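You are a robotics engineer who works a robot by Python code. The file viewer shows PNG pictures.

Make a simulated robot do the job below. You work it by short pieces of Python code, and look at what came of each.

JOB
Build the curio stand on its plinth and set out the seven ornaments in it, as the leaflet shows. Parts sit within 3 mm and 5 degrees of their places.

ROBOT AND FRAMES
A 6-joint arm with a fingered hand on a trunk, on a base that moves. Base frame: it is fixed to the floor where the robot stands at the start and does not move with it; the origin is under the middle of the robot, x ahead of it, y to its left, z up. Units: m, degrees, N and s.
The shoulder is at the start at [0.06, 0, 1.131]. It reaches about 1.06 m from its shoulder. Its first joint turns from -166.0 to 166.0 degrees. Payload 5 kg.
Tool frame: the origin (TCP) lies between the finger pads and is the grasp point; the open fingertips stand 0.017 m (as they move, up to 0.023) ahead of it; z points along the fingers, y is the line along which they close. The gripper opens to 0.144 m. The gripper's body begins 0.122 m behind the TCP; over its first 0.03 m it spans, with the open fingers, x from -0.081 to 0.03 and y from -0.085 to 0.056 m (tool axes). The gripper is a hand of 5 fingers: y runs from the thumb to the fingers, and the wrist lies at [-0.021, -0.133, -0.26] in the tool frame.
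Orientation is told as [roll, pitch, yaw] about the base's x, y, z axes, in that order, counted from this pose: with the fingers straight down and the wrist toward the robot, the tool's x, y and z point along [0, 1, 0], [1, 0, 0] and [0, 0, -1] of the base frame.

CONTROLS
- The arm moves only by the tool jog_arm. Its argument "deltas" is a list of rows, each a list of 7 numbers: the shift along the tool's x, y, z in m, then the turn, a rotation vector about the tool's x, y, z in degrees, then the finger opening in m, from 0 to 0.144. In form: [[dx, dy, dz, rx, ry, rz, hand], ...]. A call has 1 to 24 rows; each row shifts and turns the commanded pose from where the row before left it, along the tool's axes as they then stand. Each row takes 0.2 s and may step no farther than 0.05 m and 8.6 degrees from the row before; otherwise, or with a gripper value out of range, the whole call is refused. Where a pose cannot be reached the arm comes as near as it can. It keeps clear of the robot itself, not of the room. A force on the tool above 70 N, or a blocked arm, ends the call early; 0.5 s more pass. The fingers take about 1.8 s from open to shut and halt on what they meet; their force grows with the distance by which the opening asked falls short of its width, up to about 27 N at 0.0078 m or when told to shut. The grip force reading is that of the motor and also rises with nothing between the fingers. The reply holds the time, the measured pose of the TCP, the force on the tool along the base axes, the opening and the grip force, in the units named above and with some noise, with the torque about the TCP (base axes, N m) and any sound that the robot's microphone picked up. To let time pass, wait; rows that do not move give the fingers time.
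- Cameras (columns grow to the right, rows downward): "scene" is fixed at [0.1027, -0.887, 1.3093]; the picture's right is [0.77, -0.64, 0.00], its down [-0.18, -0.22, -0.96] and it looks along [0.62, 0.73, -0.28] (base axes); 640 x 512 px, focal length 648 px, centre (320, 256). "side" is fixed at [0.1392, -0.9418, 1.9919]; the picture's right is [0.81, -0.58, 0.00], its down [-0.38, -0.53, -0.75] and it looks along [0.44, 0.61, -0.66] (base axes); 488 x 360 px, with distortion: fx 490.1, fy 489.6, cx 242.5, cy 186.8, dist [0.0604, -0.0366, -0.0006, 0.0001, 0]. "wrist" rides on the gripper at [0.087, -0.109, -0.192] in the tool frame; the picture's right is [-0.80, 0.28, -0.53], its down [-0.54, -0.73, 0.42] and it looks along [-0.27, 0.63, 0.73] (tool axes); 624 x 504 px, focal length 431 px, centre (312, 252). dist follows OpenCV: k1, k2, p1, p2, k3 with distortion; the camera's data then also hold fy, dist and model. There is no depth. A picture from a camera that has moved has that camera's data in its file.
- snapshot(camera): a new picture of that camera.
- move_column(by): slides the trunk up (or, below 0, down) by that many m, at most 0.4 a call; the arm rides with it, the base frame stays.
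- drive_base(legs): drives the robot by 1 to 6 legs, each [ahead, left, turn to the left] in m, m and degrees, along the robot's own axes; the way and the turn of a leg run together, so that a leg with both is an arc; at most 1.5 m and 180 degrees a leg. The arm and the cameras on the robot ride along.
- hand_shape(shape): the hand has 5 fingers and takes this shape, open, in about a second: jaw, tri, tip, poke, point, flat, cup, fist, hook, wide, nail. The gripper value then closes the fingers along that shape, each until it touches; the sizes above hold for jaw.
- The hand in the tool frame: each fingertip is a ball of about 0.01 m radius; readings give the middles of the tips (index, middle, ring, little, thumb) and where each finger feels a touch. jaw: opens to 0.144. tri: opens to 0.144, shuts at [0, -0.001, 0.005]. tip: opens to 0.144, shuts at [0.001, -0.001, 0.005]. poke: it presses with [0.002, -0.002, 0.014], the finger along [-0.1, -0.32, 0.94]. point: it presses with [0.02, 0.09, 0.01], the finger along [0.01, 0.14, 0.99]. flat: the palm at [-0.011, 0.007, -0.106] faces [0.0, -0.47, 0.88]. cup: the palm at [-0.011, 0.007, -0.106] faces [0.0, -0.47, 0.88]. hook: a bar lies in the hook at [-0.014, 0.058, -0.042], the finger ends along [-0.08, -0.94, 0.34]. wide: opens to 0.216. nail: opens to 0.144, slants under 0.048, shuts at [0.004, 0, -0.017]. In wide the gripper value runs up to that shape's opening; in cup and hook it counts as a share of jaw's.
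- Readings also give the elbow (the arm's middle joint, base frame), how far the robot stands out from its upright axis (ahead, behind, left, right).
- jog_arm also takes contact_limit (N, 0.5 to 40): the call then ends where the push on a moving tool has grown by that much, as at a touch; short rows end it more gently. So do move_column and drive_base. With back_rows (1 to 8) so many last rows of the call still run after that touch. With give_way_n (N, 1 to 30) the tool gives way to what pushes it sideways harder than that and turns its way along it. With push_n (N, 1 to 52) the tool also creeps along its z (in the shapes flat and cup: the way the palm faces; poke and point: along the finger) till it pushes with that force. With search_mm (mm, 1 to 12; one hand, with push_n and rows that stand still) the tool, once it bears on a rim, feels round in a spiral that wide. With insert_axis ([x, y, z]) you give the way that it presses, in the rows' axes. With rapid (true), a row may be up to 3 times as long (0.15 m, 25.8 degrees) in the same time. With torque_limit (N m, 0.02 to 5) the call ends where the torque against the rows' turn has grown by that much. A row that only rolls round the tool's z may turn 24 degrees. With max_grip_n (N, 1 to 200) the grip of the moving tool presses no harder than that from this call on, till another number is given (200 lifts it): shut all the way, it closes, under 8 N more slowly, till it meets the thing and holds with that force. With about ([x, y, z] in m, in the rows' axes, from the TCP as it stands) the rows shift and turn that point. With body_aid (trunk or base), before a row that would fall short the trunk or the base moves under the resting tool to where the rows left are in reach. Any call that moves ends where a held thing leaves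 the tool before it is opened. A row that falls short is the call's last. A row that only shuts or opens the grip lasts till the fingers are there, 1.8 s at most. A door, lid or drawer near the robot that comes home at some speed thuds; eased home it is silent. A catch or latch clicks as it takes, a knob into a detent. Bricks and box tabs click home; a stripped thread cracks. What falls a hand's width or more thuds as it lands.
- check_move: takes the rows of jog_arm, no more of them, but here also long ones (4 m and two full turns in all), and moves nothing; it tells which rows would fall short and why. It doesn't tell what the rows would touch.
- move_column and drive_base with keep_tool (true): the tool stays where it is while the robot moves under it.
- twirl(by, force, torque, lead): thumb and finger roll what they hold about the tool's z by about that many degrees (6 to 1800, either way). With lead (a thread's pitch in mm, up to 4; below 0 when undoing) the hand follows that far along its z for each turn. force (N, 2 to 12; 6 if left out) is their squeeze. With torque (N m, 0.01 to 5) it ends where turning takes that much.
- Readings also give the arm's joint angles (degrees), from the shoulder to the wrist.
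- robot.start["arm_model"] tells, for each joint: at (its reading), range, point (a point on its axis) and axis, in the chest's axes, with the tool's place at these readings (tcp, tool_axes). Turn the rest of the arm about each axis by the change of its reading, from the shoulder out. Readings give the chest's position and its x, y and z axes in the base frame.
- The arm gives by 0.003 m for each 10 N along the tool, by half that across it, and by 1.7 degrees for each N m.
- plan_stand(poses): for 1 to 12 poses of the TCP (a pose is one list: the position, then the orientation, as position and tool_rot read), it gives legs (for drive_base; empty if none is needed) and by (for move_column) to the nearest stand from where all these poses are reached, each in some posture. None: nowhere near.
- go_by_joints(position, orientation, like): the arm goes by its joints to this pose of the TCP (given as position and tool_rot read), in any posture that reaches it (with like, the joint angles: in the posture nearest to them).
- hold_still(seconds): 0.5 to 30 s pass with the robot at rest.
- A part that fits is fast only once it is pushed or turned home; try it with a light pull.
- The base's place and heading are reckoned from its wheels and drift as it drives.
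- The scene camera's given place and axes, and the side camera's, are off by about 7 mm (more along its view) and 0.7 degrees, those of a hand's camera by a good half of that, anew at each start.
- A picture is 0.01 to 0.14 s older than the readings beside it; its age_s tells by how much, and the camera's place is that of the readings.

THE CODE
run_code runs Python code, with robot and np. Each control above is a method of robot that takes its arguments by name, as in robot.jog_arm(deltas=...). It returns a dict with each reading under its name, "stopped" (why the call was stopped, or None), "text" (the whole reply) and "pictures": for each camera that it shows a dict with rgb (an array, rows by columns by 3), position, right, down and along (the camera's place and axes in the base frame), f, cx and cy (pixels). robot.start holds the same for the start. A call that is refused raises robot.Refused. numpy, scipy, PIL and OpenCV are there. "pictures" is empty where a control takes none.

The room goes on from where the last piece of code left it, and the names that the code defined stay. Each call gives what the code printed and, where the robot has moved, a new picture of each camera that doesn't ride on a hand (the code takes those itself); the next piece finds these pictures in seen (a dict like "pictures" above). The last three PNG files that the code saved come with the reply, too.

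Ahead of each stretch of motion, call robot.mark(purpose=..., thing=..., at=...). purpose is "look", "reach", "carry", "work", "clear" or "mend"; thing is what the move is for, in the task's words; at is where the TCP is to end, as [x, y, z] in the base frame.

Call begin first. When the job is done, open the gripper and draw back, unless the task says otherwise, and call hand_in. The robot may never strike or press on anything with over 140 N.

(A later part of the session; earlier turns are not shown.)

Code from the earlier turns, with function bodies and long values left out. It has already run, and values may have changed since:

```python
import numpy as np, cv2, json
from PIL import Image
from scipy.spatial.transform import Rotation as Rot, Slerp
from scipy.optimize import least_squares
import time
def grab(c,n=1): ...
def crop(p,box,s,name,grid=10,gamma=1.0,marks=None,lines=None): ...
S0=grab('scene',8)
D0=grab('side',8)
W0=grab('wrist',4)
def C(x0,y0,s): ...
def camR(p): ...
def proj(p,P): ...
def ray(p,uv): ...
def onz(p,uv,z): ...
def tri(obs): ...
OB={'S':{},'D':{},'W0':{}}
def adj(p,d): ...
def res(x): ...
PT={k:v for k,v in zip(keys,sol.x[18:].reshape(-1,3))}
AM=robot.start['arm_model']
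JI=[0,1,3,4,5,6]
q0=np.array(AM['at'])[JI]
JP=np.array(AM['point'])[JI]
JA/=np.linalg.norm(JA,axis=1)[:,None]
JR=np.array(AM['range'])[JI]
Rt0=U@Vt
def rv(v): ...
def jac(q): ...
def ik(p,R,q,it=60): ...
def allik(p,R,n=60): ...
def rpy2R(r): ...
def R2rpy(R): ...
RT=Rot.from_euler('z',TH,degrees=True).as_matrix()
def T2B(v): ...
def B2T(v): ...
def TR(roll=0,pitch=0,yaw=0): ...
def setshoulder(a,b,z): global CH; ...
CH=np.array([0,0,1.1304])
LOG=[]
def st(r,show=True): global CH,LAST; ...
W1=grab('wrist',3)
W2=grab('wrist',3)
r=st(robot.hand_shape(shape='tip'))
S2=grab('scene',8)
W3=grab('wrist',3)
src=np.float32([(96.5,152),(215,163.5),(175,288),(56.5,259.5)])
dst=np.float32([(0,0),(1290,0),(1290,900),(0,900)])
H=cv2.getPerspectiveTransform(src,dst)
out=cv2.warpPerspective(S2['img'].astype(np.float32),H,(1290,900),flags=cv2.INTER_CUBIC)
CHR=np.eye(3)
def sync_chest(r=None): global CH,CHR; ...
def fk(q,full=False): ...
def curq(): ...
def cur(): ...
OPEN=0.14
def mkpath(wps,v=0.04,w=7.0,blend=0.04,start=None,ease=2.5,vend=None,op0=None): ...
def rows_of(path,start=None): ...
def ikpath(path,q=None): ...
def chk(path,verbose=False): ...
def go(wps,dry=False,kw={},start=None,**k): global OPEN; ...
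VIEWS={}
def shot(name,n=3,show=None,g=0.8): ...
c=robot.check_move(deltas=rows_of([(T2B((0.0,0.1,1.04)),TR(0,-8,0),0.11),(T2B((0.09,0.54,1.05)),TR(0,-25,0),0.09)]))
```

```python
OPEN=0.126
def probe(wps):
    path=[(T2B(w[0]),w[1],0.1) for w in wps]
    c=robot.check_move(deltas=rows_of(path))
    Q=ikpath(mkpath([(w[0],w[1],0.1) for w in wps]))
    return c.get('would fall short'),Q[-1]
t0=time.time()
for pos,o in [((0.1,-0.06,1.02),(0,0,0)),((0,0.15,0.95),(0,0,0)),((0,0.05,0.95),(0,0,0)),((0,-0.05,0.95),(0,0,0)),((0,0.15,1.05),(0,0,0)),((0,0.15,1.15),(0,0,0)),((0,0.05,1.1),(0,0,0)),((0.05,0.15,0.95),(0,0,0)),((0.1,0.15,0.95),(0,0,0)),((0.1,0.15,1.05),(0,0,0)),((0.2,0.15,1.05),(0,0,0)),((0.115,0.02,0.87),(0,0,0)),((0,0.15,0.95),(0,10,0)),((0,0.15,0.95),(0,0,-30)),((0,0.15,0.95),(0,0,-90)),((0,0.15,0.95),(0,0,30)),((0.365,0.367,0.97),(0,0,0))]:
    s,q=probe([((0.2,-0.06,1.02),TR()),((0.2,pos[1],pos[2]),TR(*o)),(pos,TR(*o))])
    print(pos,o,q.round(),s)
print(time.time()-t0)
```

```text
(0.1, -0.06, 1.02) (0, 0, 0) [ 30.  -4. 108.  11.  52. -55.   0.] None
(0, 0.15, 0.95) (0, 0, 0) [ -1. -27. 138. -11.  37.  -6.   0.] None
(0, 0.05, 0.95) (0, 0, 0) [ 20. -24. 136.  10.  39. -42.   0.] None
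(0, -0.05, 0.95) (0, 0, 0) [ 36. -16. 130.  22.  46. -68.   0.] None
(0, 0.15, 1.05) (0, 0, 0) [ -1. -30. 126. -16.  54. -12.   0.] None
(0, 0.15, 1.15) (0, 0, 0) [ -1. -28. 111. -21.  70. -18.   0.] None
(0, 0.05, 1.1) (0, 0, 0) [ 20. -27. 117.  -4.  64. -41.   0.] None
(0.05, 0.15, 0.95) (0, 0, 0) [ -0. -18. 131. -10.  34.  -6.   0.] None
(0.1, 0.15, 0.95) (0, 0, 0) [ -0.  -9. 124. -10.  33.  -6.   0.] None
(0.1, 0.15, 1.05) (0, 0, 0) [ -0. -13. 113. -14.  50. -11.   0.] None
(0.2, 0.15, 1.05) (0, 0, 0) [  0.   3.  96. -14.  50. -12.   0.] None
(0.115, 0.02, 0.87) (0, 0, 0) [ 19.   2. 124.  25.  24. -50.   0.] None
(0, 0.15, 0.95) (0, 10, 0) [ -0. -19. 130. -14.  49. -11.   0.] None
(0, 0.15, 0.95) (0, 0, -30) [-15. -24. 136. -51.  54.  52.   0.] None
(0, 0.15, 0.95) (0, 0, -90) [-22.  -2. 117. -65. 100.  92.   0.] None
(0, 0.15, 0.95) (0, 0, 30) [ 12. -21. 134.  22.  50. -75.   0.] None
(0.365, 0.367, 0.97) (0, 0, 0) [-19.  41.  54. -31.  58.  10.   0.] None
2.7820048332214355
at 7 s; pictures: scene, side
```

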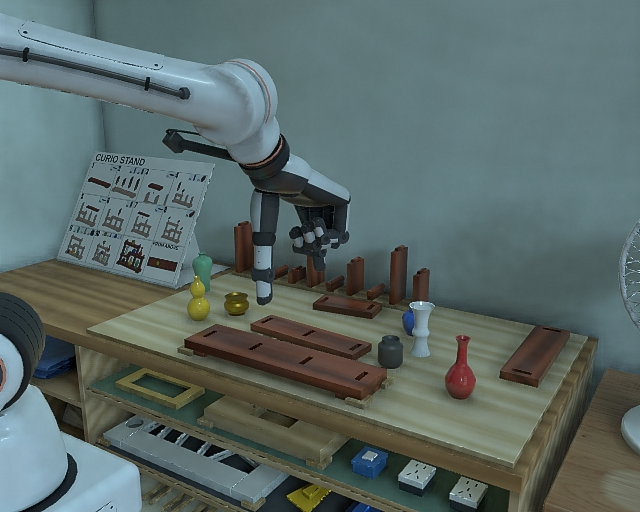

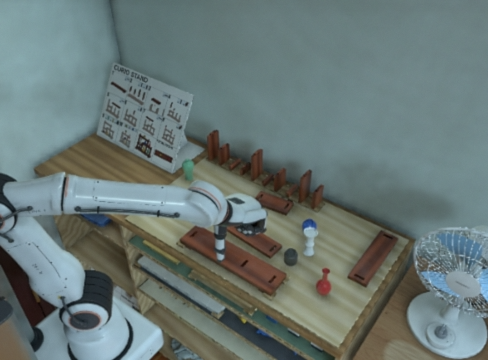

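```python
def bound(b,z,R,amin=-0.25):
    As=np.arange(0.2,amin-1e-6,-0.025)
    path=[(T2B((0.2,-0.06,1.02)),TR(),0.1),(T2B((0.2,b,z)),R,0.1)]+[(T2B((a,b,z)),R,0.1) for a in As[1:]]
    c=robot.check_move(deltas=rows_of(path)); s=c.get('would fall short')
    if not s: return None
    import re
    k=int(re.search(r'row (\d+)',s).group(1))
    if k<=2: return s
    Q=ikpath(mkpath([((0.2,-0.06,1.02),TR(),0.1),((0.2,b,z),R,0.1),((As[k-3],b,z),R,0.1)]))
    return round(As[k-3],3),Q[-1].round(),s[s.find('('):][:70]
for z in (0.95,1.05):
  for b in (-0.15,-0.05,0.05,0.15,0.3,0.5):
    for pit in (0,-20):
        print(z,b,pit,bound(b,z,TR(0,pit,0)))
```

```text
0.95 -0.15 0 None
0.95 -0.15 -20 None
0.95 -0.05 0 (np.float64(-0.05), array([ 42., -23., 135.,  22.,  51., -75.,   0.]), "(row 13: the arm would meet the robot's body; short by 0.018 m and 0.0")
0.95 -0.05 -20 (np.float64(0.0), array([  46.,  -22.,  144.,   64.,   44., -113.,    0.]), "(row 11: the arm would meet the robot's body; short by 0.014 m and 0.0")
0.95 0.05 0 (np.float64(-0.025), array([ 21., -28., 139.,  11.,  41., -45.,   0.]), "(row 12: the arm would meet the robot's body; short by 0.003 m and 0.0")
0.95 0.05 -20 (np.float64(0.05), array([ 22., -25., 146.,  74.,  21., -95.,   0.]), '(row 9: joint 3 at its end (1 is at the shoulder); short by 0.018 m an')
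0.95 0.15 0 (np.float64(0.0), array([ -1., -27., 138., -11.,  37.,  -6.,   0.]), "(row 11: the arm would meet the robot's body; short by 0.005 m and 0.0")
0.95 0.15 -20 (np.float64(0.075), array([  -1.,  -23.,  145.,  133.,   -2., -131.,    0.]), '(row 8: joint 3 at its end (1 is at the shoulder); short by 0.01 m and')
0.95 0.3 0 (np.float64(-0.15), array([-52., -42., 147., -53.,  65.,  50.,   0.]), '(row 17: joint 3 at its end (1 is at the shoulder); short by 0.017 m a')
0.95 0.3 -20 (np.float64(0.0), array([-39., -27., 148., -85.,  39.,  87.,   0.]), '(row 11: joint 3 at its end (1 is at the shoulder); short by 0.026 m a')
0.95 0.5 0 None
0.95 0.5 -20 None
1.05 -0.15 0 None
1.05 -0.15 -20 None
1.05 -0.05 0 (np.float64(-0.025), array([ 39., -23., 121.,  10.,  63., -66.,   0.]), "(row 12: the arm would meet the robot's body; short by 0.015 m and 0.0")
1.05 -0.05 -20 (np.float64(0.05), array([ 40., -22., 129.,  47.,  44., -87.,   0.]), "(row 9: the arm would meet the robot's body; short by 0.011 m and 0.0 ")
1.05 0.05 0 (np.float64(-0.025), array([ 22., -31., 127.,   0.,  58., -43.,   0.]), "(row 12: the arm would meet the robot's body; short by 0.016 m and 0.0")
1.05 0.05 -20 (np.float64(0.05), array([ 22., -31., 136.,  34.,  31., -59.,   0.]), "(row 9: the arm would meet the robot's body; short by 0.016 m and 0.0 ")
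1.05 0.15 0 (np.float64(0.0), array([ -1., -30., 126., -16.,  54., -12.,   0.]), "(row 11: the arm would meet the robot's body; short by 0.017 m and 0.0")
1.05 0.15 -20 (np.float64(0.075), array([ -1., -30., 135., -10.,  21.,  -0.,   0.]), "(row 8: the arm would meet the robot's body; short by 0.018 m and 0.0 ")
1.05 0.3 0 None
1.05 0.3 -20 (np.float64(-0.225), array([-102.,  -51.,  146.,  -97.,  121.,   59.,    0.]), "(row 20: the arm would meet the robot's body; short by 0.013 m and 0.0")
1.05 0.5 0 None
1.05 0.5 -20 None
at 7 s; pictures: scene, side
```

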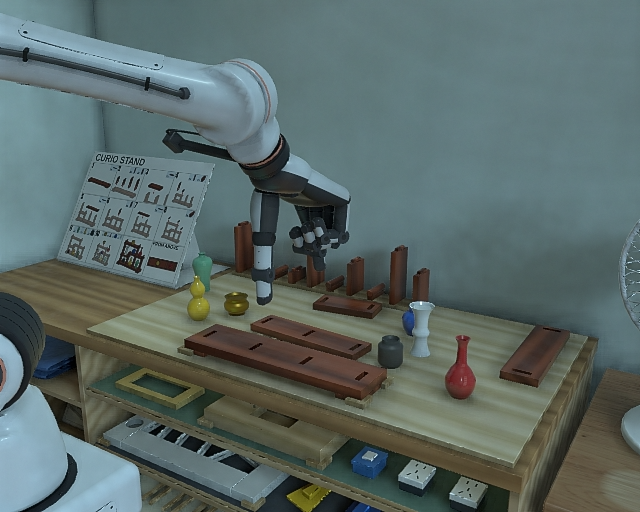

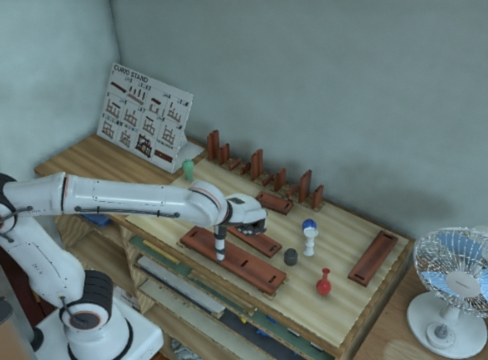

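```python
def go(wps,dry=False,kw={},start=None,**k):
    global OPEN
    path=mkpath(wps,start=start,**k); ok=chk(path,dry); rows=rows_of(path,start)
    sub=path if len(path)<=24 else [path[i] for i in np.unique(np.linspace(0,len(path)-1,24).round().astype(int))]
    c=robot.check_move(deltas=rows_of(sub,start))
    if dry: print(len(rows),c.get('would fall short')); return path
    assert ok and not c.get('would fall short'),c['text']
    for i in range(0,len(rows),24):
        r=robot.jog_arm(deltas=rows[i:i+24],**kw); st(r); sync_chest()
        if r['stopped']: break
    OPEN=wps[-1][2]
    return r
go([((0.08,0.08,1.03),TR(0,-4,0),0.11),((0.11,0.22,1.04),TR(0,-8,0),0.10),((0.09,0.54,1.05),TR(0,-25,0),0.085)],dry=True)
go([((0.07,0.06,1.03),TR(0,-4,0),0.11),((0.11,0.25,1.04),TR(0,-10,0),0.10)])
shot('W5',show='a.png')
go([((0.09,0.54,1.05),TR(0,-25,0),0.085)])
shot('W6',6,show='b.png')
```

```text
rows 19 margin [108.  59.  19.  78. 104.  93.] maxstep [ 7.  4.  4. 10.  4. 13.] err 0.0 qend [-56.   7. 104. -86.  60.  79.]
19 row 1, 2, 3, 4, 5, 6, 7, 8, 9, 10, 11, 12, 13, 14, 15, 16, 17, 18, 19 (row 1: the arm would meet the robot's body; short by 0.007 m and 0.0 degrees; another posture of the arm reaches the last pose; with body_aid the robot looks for a place from which the rows are in reach)
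Traceback (most recent call last):
  File "code13", line 15, in <module>
    go([((0.07,0.06,1.03),TR(0,-4,0),0.11),((0.11,0.25,1.04),TR(0,-10,0),0.10)])
    ~~^^^^^^^^^^^^^^^^^^^^^^^^^^^^^^^^^^^^^^^^^^^^^^^^^^^^^^^^^^^^^^^^^^^^^^^^^^
  File "code13", line 8, in go
    assert ok and not c.get('would fall short'),c['text']
           ^^^^^^^^^^^^^^^^^^^^^^^^^^^^^^^^^^^^
AssertionError: would fall short: row 1, 2, 3, 4, 5, 6, 7, 8, 9, 10, 11, 12 (row 1: the arm would meet the robot's body; short by 0.006 m and 0.0 degrees; another posture of the arm reaches the last pose; with body_aid the robot looks for a place from which the rows are in reach)
fingertips at the last pose, as now bent (base frame): [[0.764, 0.181, 1.046], [0.688, 0.144, 1.107], [0.688, 0.12, 1.117], [0.689, 0.103, 1.126], [0.633, 0.139, 1.024]]
at 7 s; pictures: scene, side
```

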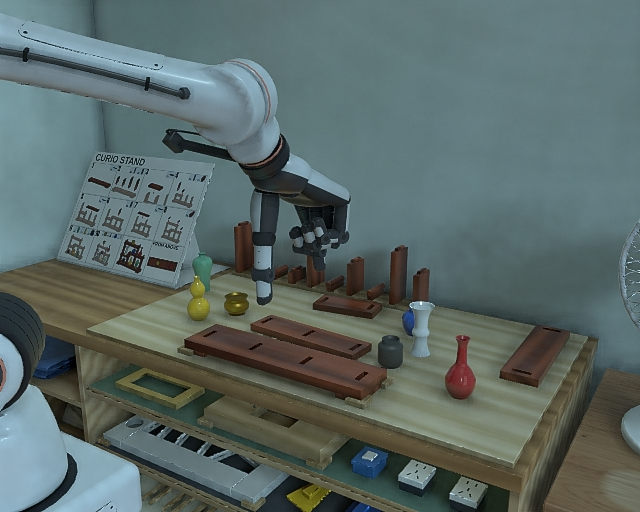

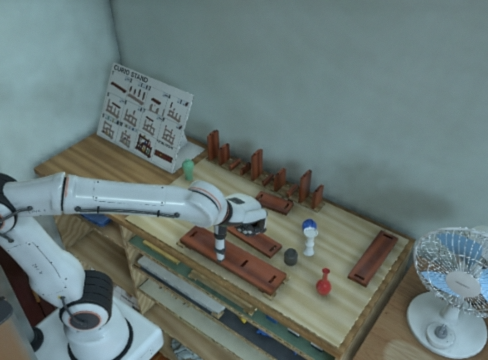

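```python
c=robot.check_move(deltas=[[0,0,0,0,0,0,0.126]]); print(c['text'])
p,R=cur(); print([T2B(B2T(p))+R@np.array(f) for f in LAST['fingertips']][0])
w=[((0.05,-0.04,1.025),TR(0,-3,0),0.12),((0.12,0.1,1.035),TR(0,-5,0),0.11),((0.11,0.25,1.04),TR(0,-10,0),0.10)]
go(w,dry=True)
go(w)
shot('W5',show='a.png')
go([((0.09,0.54,1.05),TR(0,-25,0),0.085)])
shot('W6',6,show='b.png')
```

```text
every row is in reach
fingertips at the last pose, as now bent (base frame): [[0.713, -0.165, 1.016], [0.644, -0.2, 1.085], [0.646, -0.224, 1.097], [0.648, -0.24, 1.106], [0.581, -0.208, 1.009]]
[ 0.7144 -0.1664  1.016 ]
rows 13 margin [120.  61.  20. 130. 106.  96.] maxstep [ 6.  4.  4.  9.  3. 12.] err 0.0 qend [-17. -15. 120. -34.  37.  25.]
13 None
t=10.6 T [0.11   0.2508 1.0426] rpyT [ 0.2 -9.9 -0.3] F [0.2, 0.1, -0.1] open 0.103 gf 0.2 q [-17.0, -14.7, 0.0, 119.5, -34.7, 37.3, 24.9] stop None
    ["joints allow a turn about the tool's z of: [210.0, 0.0]"]
t=13.1 T [0.0874 0.5402 1.0481] rpyT [ -0.1 -25.    0.2] F [-0.3, -0.5, 0.2] open 0.086 gf 0.0 q [-55.8, 6.4, 0.0, 104.4, -86.3, 60.5, 79.0] stop None
    ["joints allow a turn about the tool's z of: [110.0, -40.0]"]
at 13 s; pictures: scene, side, a.png, b.png
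```

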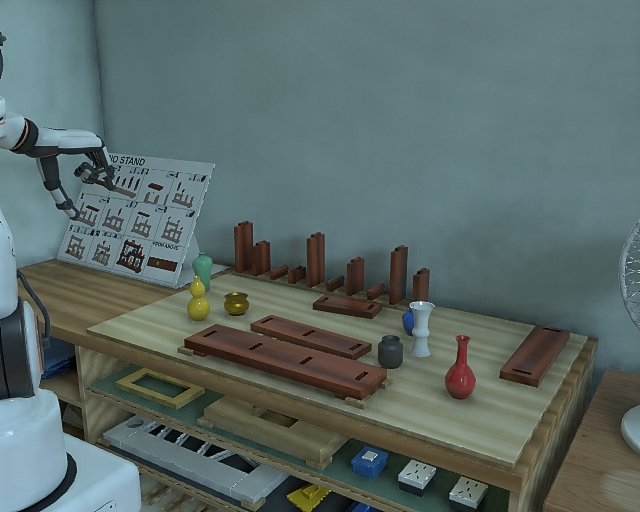

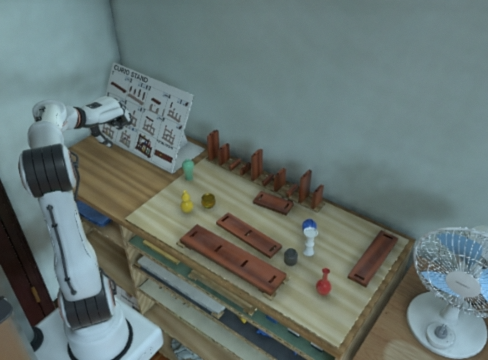

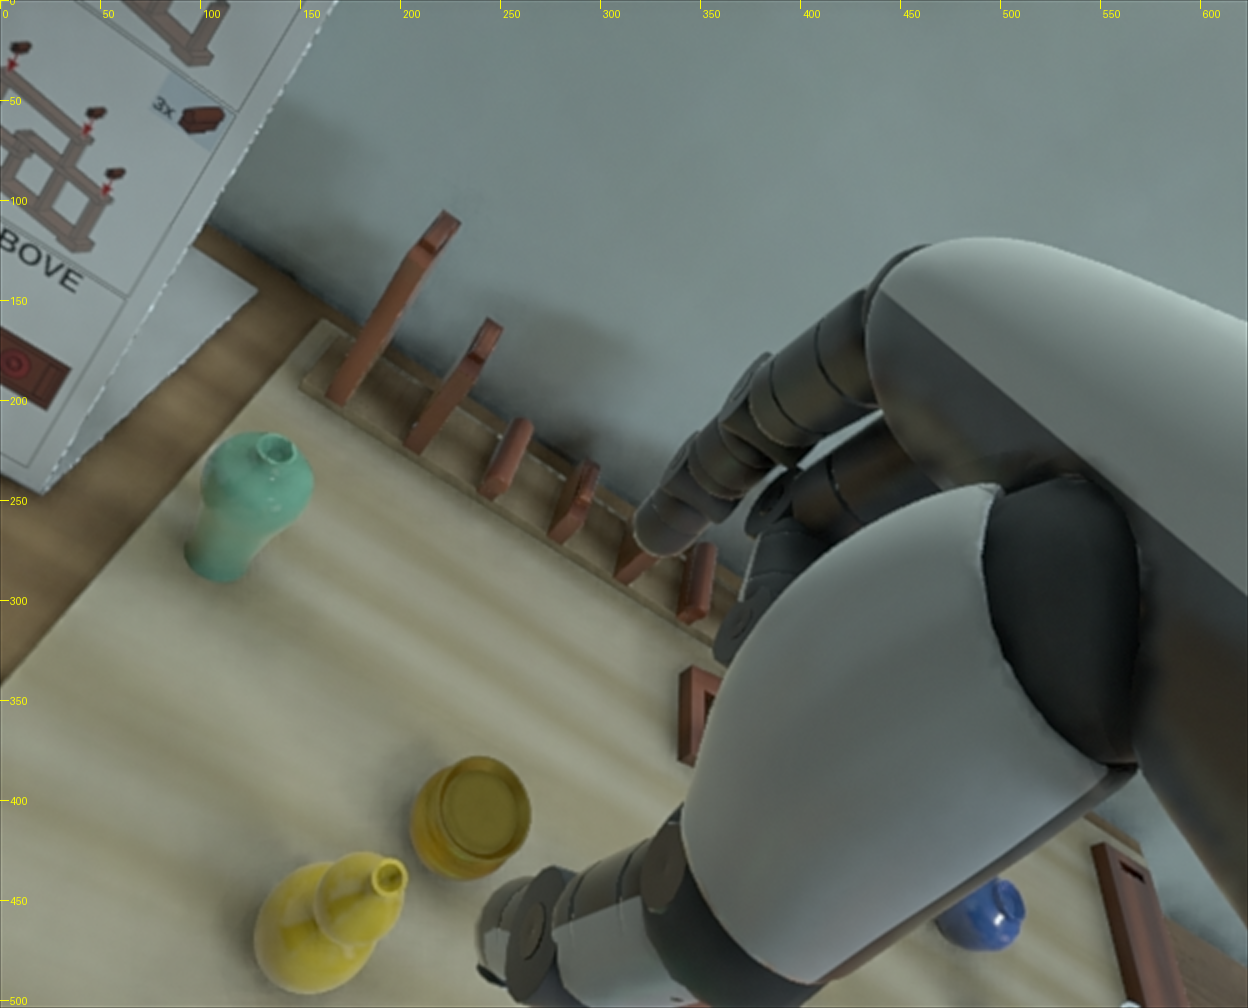

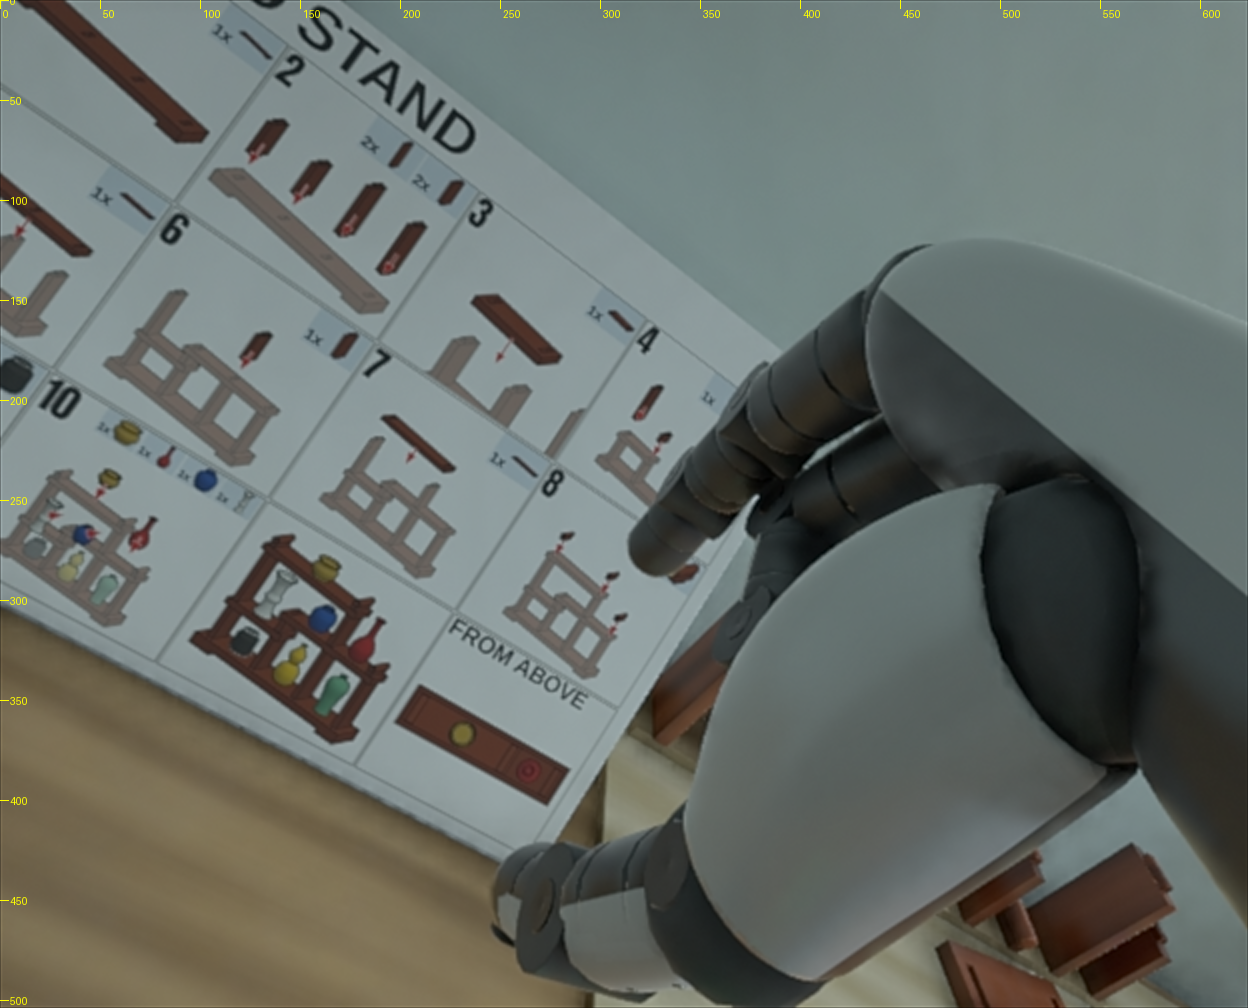

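```python
W6=VIEWS['W6']; c2=C(0,0,2)
# grid crossings: panel corners (col,row)
src=np.float32([c2(288,46),c2(480,192),c2(645,321),c2(173,199),c2(380,341),c2(553,465),c2(54,366),c2(268,499),c2(456,611),c2(617,707),c2(157,660),c2(355,764)])
dst=np.float32([(1,0),(2,0),(3,0),(1,1),(2,1),(3,1),(1,2),(2,2),(3,2),(4,2),(2,3),(3,3)])*np.float32([105,88])
H,_=cv2.findHomography(src,dst); print(cv2.perspectiveTransform(src[None],H)[0]-dst)
def rect(x0,y0,x1,y1,s,name):
    M=np.array([[s,0,-x0*s],[0,s,-y0*s],[0,0,1]])@H
    out=cv2.warpPerspective(W6['img'].astype(np.float32),M,(int((x1-x0)*s),int((y1-y0)*s)),flags=cv2.INTER_CUBIC)
    out=255*np.clip(out/150,0,1)**0.8
    Image.fromarray(out.astype(np.uint8)).save(name)
rect(80,-20,430,275,4,'a.png'); rect(210,176,315,264,12,'b.png'); rect(315,176,420,264,12,'c.png')
```

```text
[[ 0.0162  1.3132]
 [-0.3359 -0.27  ]
 [-0.201  -0.3629]
 [-0.7865 -0.6209]
 [ 0.8142 -1.1436]
 [ 0.849   0.5849]
 [ 0.3938 -0.5018]
 [-0.2194  0.8884]
 [ 0.2535  0.2778]
 [-0.6184 -0.2865]
 [-0.0975 -0.1415]
 [-0.0681  0.2628]]
at 13 s; pictures: a.png, b.png, c.png
```

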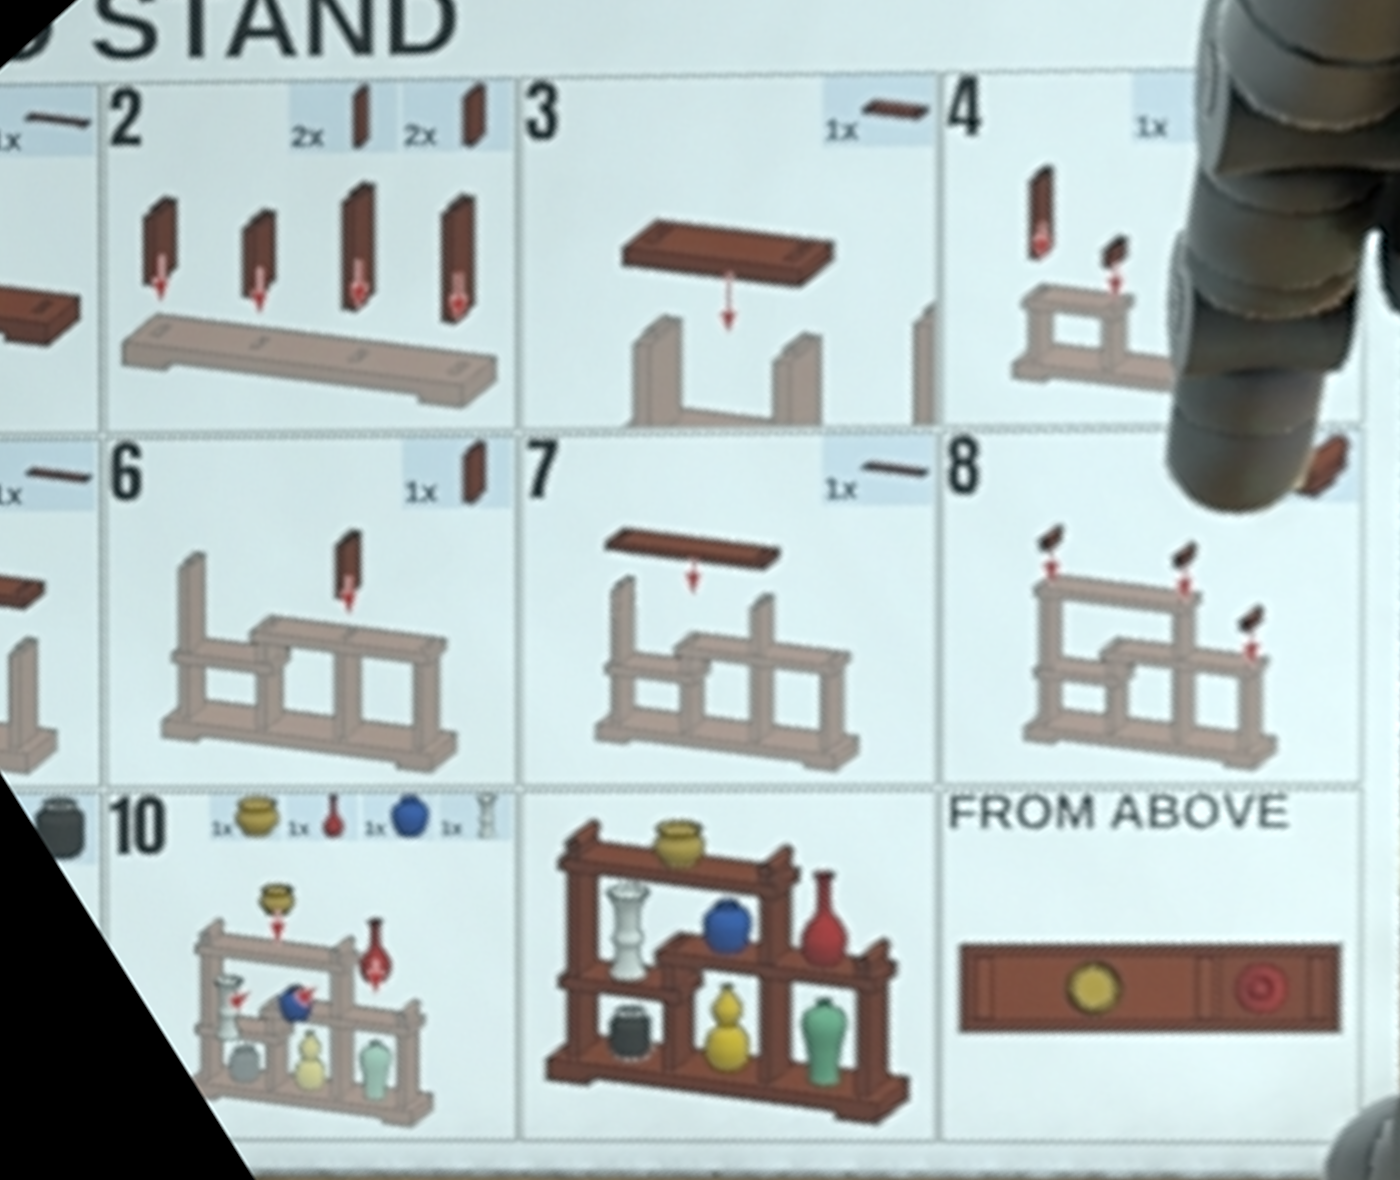

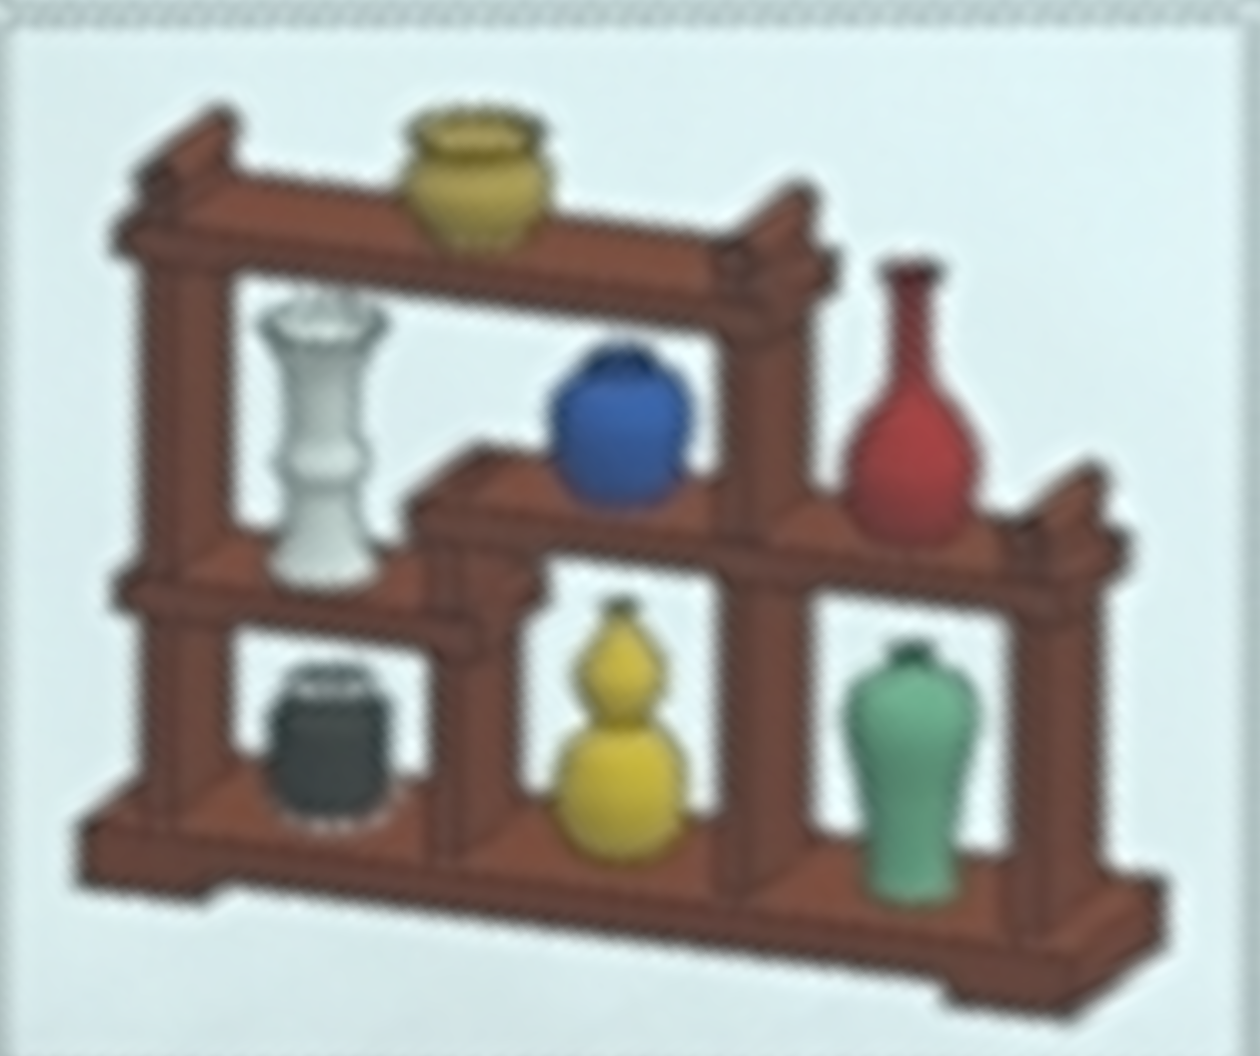

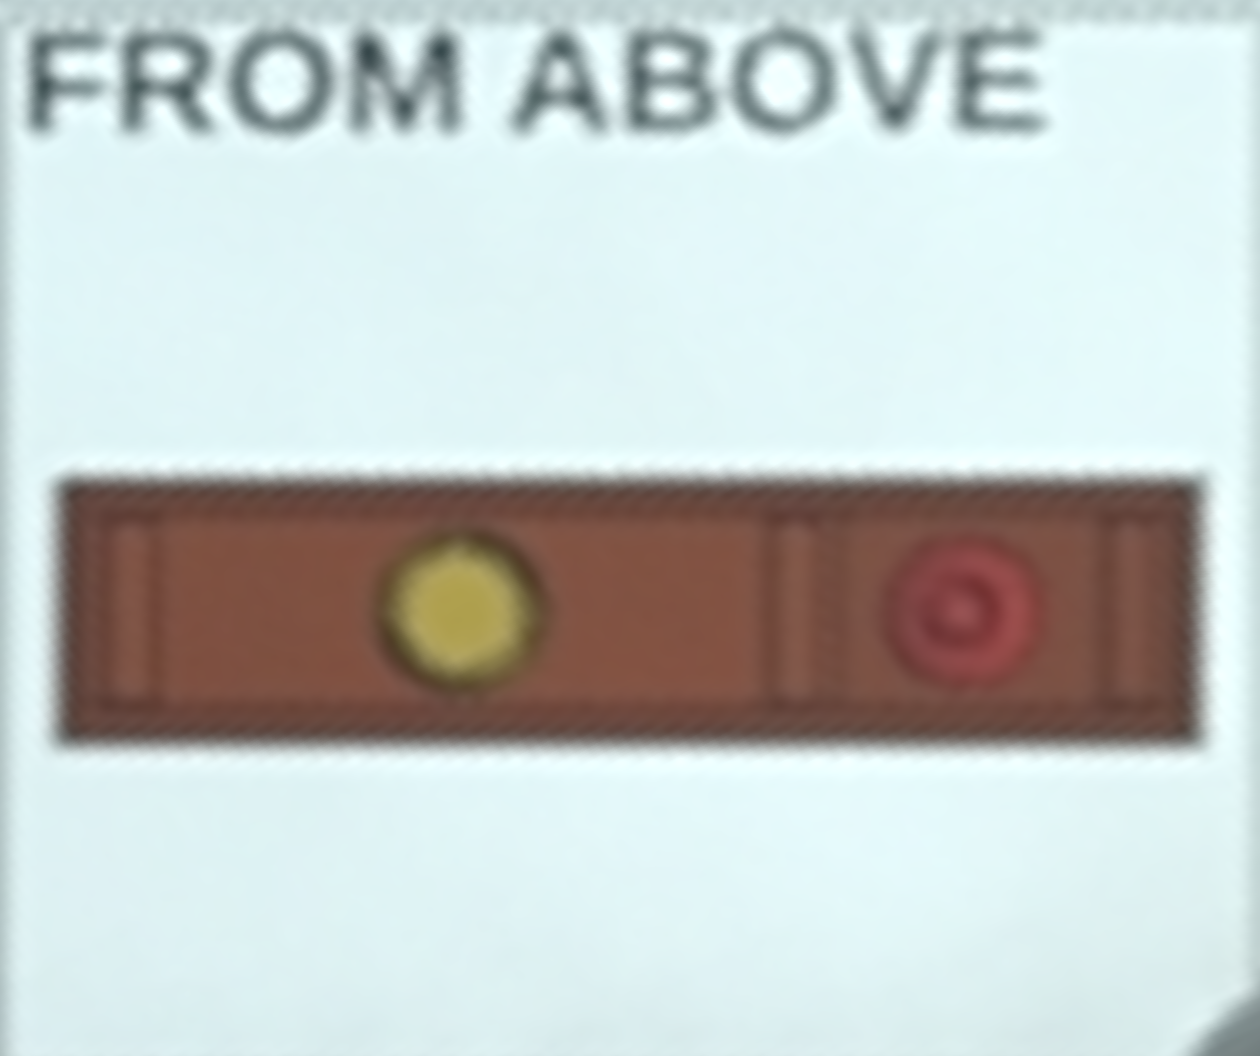

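```python
def add(v,d,f=c2):
    OB.setdefault(v,{}).update({k:f(*x) for k,x in d.items()})
add('W1',dict(p3=(129,531),p4=(304,629),pBR=(372,591),pFR=(297,718),m2=(141,326),m3=(288,432),mBR=(332,417),mFR=(277,472),s1=(200,124),s2=(340,206),t1=(655,584),redtop=(597,614),whitetop=(502,387),greytop=(399,473),T3top=(470,67),M3top=(507,153)))
add('W2',dict(p3=(168,390),p4=(388,527),pBR=(470,485),pFR=(381,638),m2=(177,154),m3=(358,294),mBR=(410,283),mFR=(345,347),s2=(406,49),whitetop=(620,243),greytop=(496,345)))
add('W4',dict(p2=(198,571),p3=(419,695),p4=(609,801),pBR=(665,743),m1=(206,307),m2=(383,437),m3=(544,554),mBL=(221,259),mFL=(136,323),mBR=(583,531),s1=(404,196),s2=(546,285),greytop=(679,600),M2top=(538,76),T3top=(696,132),M3top=(717,224),goldtop=(55,112)))
add('W5',dict(greentop=(277,448),yeltop=(389,877),goldtop=(484,807),t2=(1132,871)))
# nominal hand-eye
HE=[]
for v in ['W1','W2','W4','W5','W6']:
    p=VIEWS[v]; R=rpy2R(p['r']['tool_rot']); HE.append((R.T@(p['position']-p['r']['position']),camR(p)@R)); print(v,HE[-1][0],HE[-1][1].ravel())
HEp=np.mean([h[0] for h in HE],0); U,_,Vt=np.linalg.svd(np.mean([h[1] for h in HE],0)); HER=U@Vt
def toolpose(p):
    R=camR(p).T@HER; return p['position']-R@HEp,R
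def wadj(p,d):
    t,R=toolpose(p); q=dict(p); q['position']=t+R@(HEp+d[:3]); M=R@rv(d[3:6])@HER.T
    q['right'],q['down'],q['along']=M.T; return q
vs=['W1','W2','W4','W5']
keys=[k for k in PT]; P0=np.array([PT[k] for k in keys])
def cams(x):
    c={'S':adj(S0,x[:6]),'D':adj(D0,x[6:12])}
    for v in vs: c[v]=wadj(VIEWS[v],x[12:18])
    c['W0']=adj(wadj(W0,x[12:18]),np.r_[x[18],x[19],0,0,0,x[20]])
    return c
def res(x):
    P=x[21:].reshape(-1,3); cc=cams(x)
    r=list(x[:21]/np.array([0.012,0.012,0.005,0.008,0.008,0.02]*2+[0.0025]*3+[0.0045]*3+[0.02,0.02,0.02]))
    for c,p in cc.items():
        idx=[j for j,k in enumerate(keys) if k in OB[c]]
        r+=list(((proj(p,P[idx])-np.array([OB[c][keys[j]] for j in idx]))/0.5).ravel())
    for grp in (['pFL','pBL','pBR','pFR','p1','p2','p3','p4'],['mFL','mBL','mBR','mFR','m1','m2','m3','sFL','sBL','sBR','sFR','s1','s2','tFL','tFR','tBL','tBR','t1','t2'],['matFL','matBR']):
        z=P[[keys.index(k) for k in grp],2]; r+=list((z-z.mean())/0.0003)
    return np.array(r)
sol=least_squares(res,np.r_[np.zeros(21),P0.ravel()],loss='soft_l1',x_scale=0.01)
print(sol.cost, sol.x[:18].reshape(3,6)*[1000,1000,1000,57.3,57.3,57.3],sol.x[18:21])
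PT={k:v for k,v in zip(keys,sol.x[21:].reshape(-1,3))}; X0=sol.x[:21].copy()
d=PT['p1']-PT['p4']; print(np.degrees(np.arctan2(-d[0],d[1])),np.linalg.norm(d),(PT['p1']+PT['p2']+PT['p3']+PT['p4'])/4)
for k,v in PT.items(): print(k,B2T(v))
```

```text
W1 [ 0.0872 -0.1113 -0.1923] [-0.7959  0.2816 -0.5359 -0.5419 -0.7261  0.4233 -0.2699  0.6273  0.7305]
W2 [ 0.0851 -0.111  -0.1924] [-0.7961  0.2815 -0.5358 -0.5422 -0.725   0.4247 -0.2689  0.6286  0.7298]
W4 [ 0.0868 -0.1094 -0.1935] [-0.7963  0.2854 -0.5333 -0.543  -0.7258  0.4224 -0.2666  0.626   0.7329]
W5 [ 0.0875 -0.11   -0.1928] [-0.796   0.2824 -0.5353 -0.5417 -0.727   0.422  -0.27    0.6259  0.7316]
W6 [ 0.0872 -0.108  -0.1931] [-0.7965  0.2823 -0.5346 -0.5405 -0.7286  0.4207 -0.2708  0.6241  0.7329]
83.21099021487409 [[  1.9415 -13.7537  -0.7225   0.1888  -0.4469   0.448 ]
 [ -3.5131  -1.4372   7.9825   0.1981  -0.0402   0.6926]
 [  0.2857  -0.3875   4.5675  -0.1006  -0.1249  -0.2271]] [ 0.0005 -0.0031  0.0067]
18.415524277306737 0.3026274581232724 [ 0.6743 -0.1103  0.8629]
pFL [-0.0401  0.1725  0.8629]
pBL [0.0415 0.1728 0.863 ]
pBR [ 0.0477 -0.1713  0.8629]
pFR [-0.0369 -0.1723  0.863 ]
p1 [0.0019 0.152  0.8629]
p2 [0.0022 0.0505 0.863 ]
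p3 [ 0.0042 -0.05    0.8629]
p4 [ 0.0062 -0.1506  0.8629]
mFL [0.0946 0.1376 0.8526]
mBL [0.1553 0.1346 0.8526]
mBR [ 0.1415 -0.0933  0.8526]
mFR [ 0.0829 -0.0897  0.8525]
m1 [0.1247 0.1228 0.8526]
m2 [0.1194 0.0225 0.8527]
m3 [ 0.1136 -0.078   0.8527]
sFL [0.2531 0.1023 0.8526]
sBL [0.3111 0.1104 0.8527]
sBR [ 0.3317 -0.0138  0.8526]
sFR [ 0.2721 -0.0237  0.8527]
s1 [0.2836 0.0941 0.8527]
s2 [ 0.3006 -0.0058  0.8526]
tFL [ 0.1592 -0.3144  0.8527]
tFR [ 0.1628 -0.3726  0.8526]
tBL [ 0.3896 -0.3099  0.8527]
tBR [ 0.3905 -0.368   0.8526]
t1 [ 0.1762 -0.3436  0.8526]
t2 [ 0.376  -0.3399  0.8529]
matBR [ 0.4176 -0.3961  0.8383]
redtop [ 0.0737 -0.2801  0.9316]
whitetop [ 0.1805 -0.1673  0.9257]
greytop [ 0.1111 -0.1455  0.8851]
lBL [0.2068 0.8733 0.8305]
lBR [0.2081 0.445  0.8321]
greentop [0.2204 0.369  0.9236]
yeltop [0.0858 0.2583 0.9275]
goldtop [0.1493 0.2168 0.8779]
T2top [0.3711 0.1727 0.9631]
M2top [0.3724 0.0722 0.9235]
T3top [ 0.3794 -0.0268  0.9602]
M3top [ 0.3802 -0.0767  0.921 ]
matFL [-0.0683  0.3946  0.8383]
at 13 s; pictures: none, as the robot has not moved
```

```python
print(LAST['position'],LAST['tool_rot'],toolpose(W6)[0],W6['position'])
for i in range(3):
    r=robot.hold_still(seconds=0.5); p=robot.snapshot(camera='wrist')['pictures']['wrist']; R=rpy2R(r['tool_rot'])
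    print(r['position'],r['tool_rot'],p['position'],R.T@(p['position']-r['position']),r['chest position'],r['robot x, y, heading'],r['joint angles'])
LAST=r
print(T2B((0.09,0.54,1.05)))
cc=cams(X0)
for c,p in cc.items():
    ks=[k for k in keys if k in OB[c]]
    e=proj(p,[PT[k] for k in ks])-np.array([OB[c][k] for k in ks])
    print(c,e.mean(0),e.std(0),{k:np.round(x,1).tolist() for k,x in zip(ks,e) if np.abs(x).max()>0.9})
```

```text
[0.591, 0.4296, 1.0481] [-0.1, -25.0, 17.8] [0.5921 0.4301 1.0487] [0.3934 0.4581 1.1773]
[0.591, 0.4294, 1.0479] [0.0, -24.9, 17.8] [0.393  0.4576 1.1775] [ 0.0874 -0.1086 -0.1933] [0.1922, -0.1381, 0.99] [0.1914, -0.1423, 18.6] [-55.7, 6.3, 0.0, 104.5, -86.2, 60.3, 79.1]
[0.591, 0.4294, 1.0479] [0.0, -24.9, 17.8] [0.393  0.4575 1.1775] [ 0.0873 -0.1086 -0.1933] [0.1922, -0.1381, 0.99] [0.1914, -0.1423, 18.6] [-55.7, 6.3, 0.0, 104.5, -86.2, 60.3, 79.1]
[0.591, 0.4294, 1.0479] [0.0, -24.9, 17.8] [0.393  0.4576 1.1775] [ 0.0874 -0.1086 -0.1933] [0.1922, -0.1381, 0.99] [0.1914, -0.1423, 18.6] [-55.7, 6.3, 0.0, 104.5, -86.2, 60.3, 79.1]
[0.5935 0.4301 1.05  ]
S [-0.0323  0.0049] [0.4157 0.2733] {'pFR': [-0.9, 0.4], 'mFR': [-1.5, -0.2], 'tBL': [0.9, -0.2]}
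D [ 0.0015 -0.0056] [0.2908 0.3037] {'mBR': [-0.1, -1.0]}
W1 [0.0406 0.0104] [0.5359 0.837 ] {'mFR': [0.2, 2.8], 'T3top': [-0.6, -1.2], 'M3top': [-1.6, -0.8]}
W2 [-0.7924 -0.0983] [0.5387 0.6907] {'pBR': [-1.6, 0.3], 'pFR': [0.4, -2.0], 'p3': [-1.4, -0.1], 'p4': [-1.0, -0.4], 'mBR': [-1.0, 0.1], 'm2': [-0.9, 0.5], 'm3': [-1.2, 0.5]}
W4 [0.3571 0.035 ] [0.3953 0.2636] {'goldtop': [1.6, -0.2]}
W5 [-0.7676 -0.0226] [0.9554 0.1952] {'t2': [-2.4, -0.4]}
W0 [0.0227 0.0757] [0.2738 0.5108] {'pFR': [0.4, 1.3], 't2': [0.3, 0.9]}
at 15 s; pictures: scene, side
```

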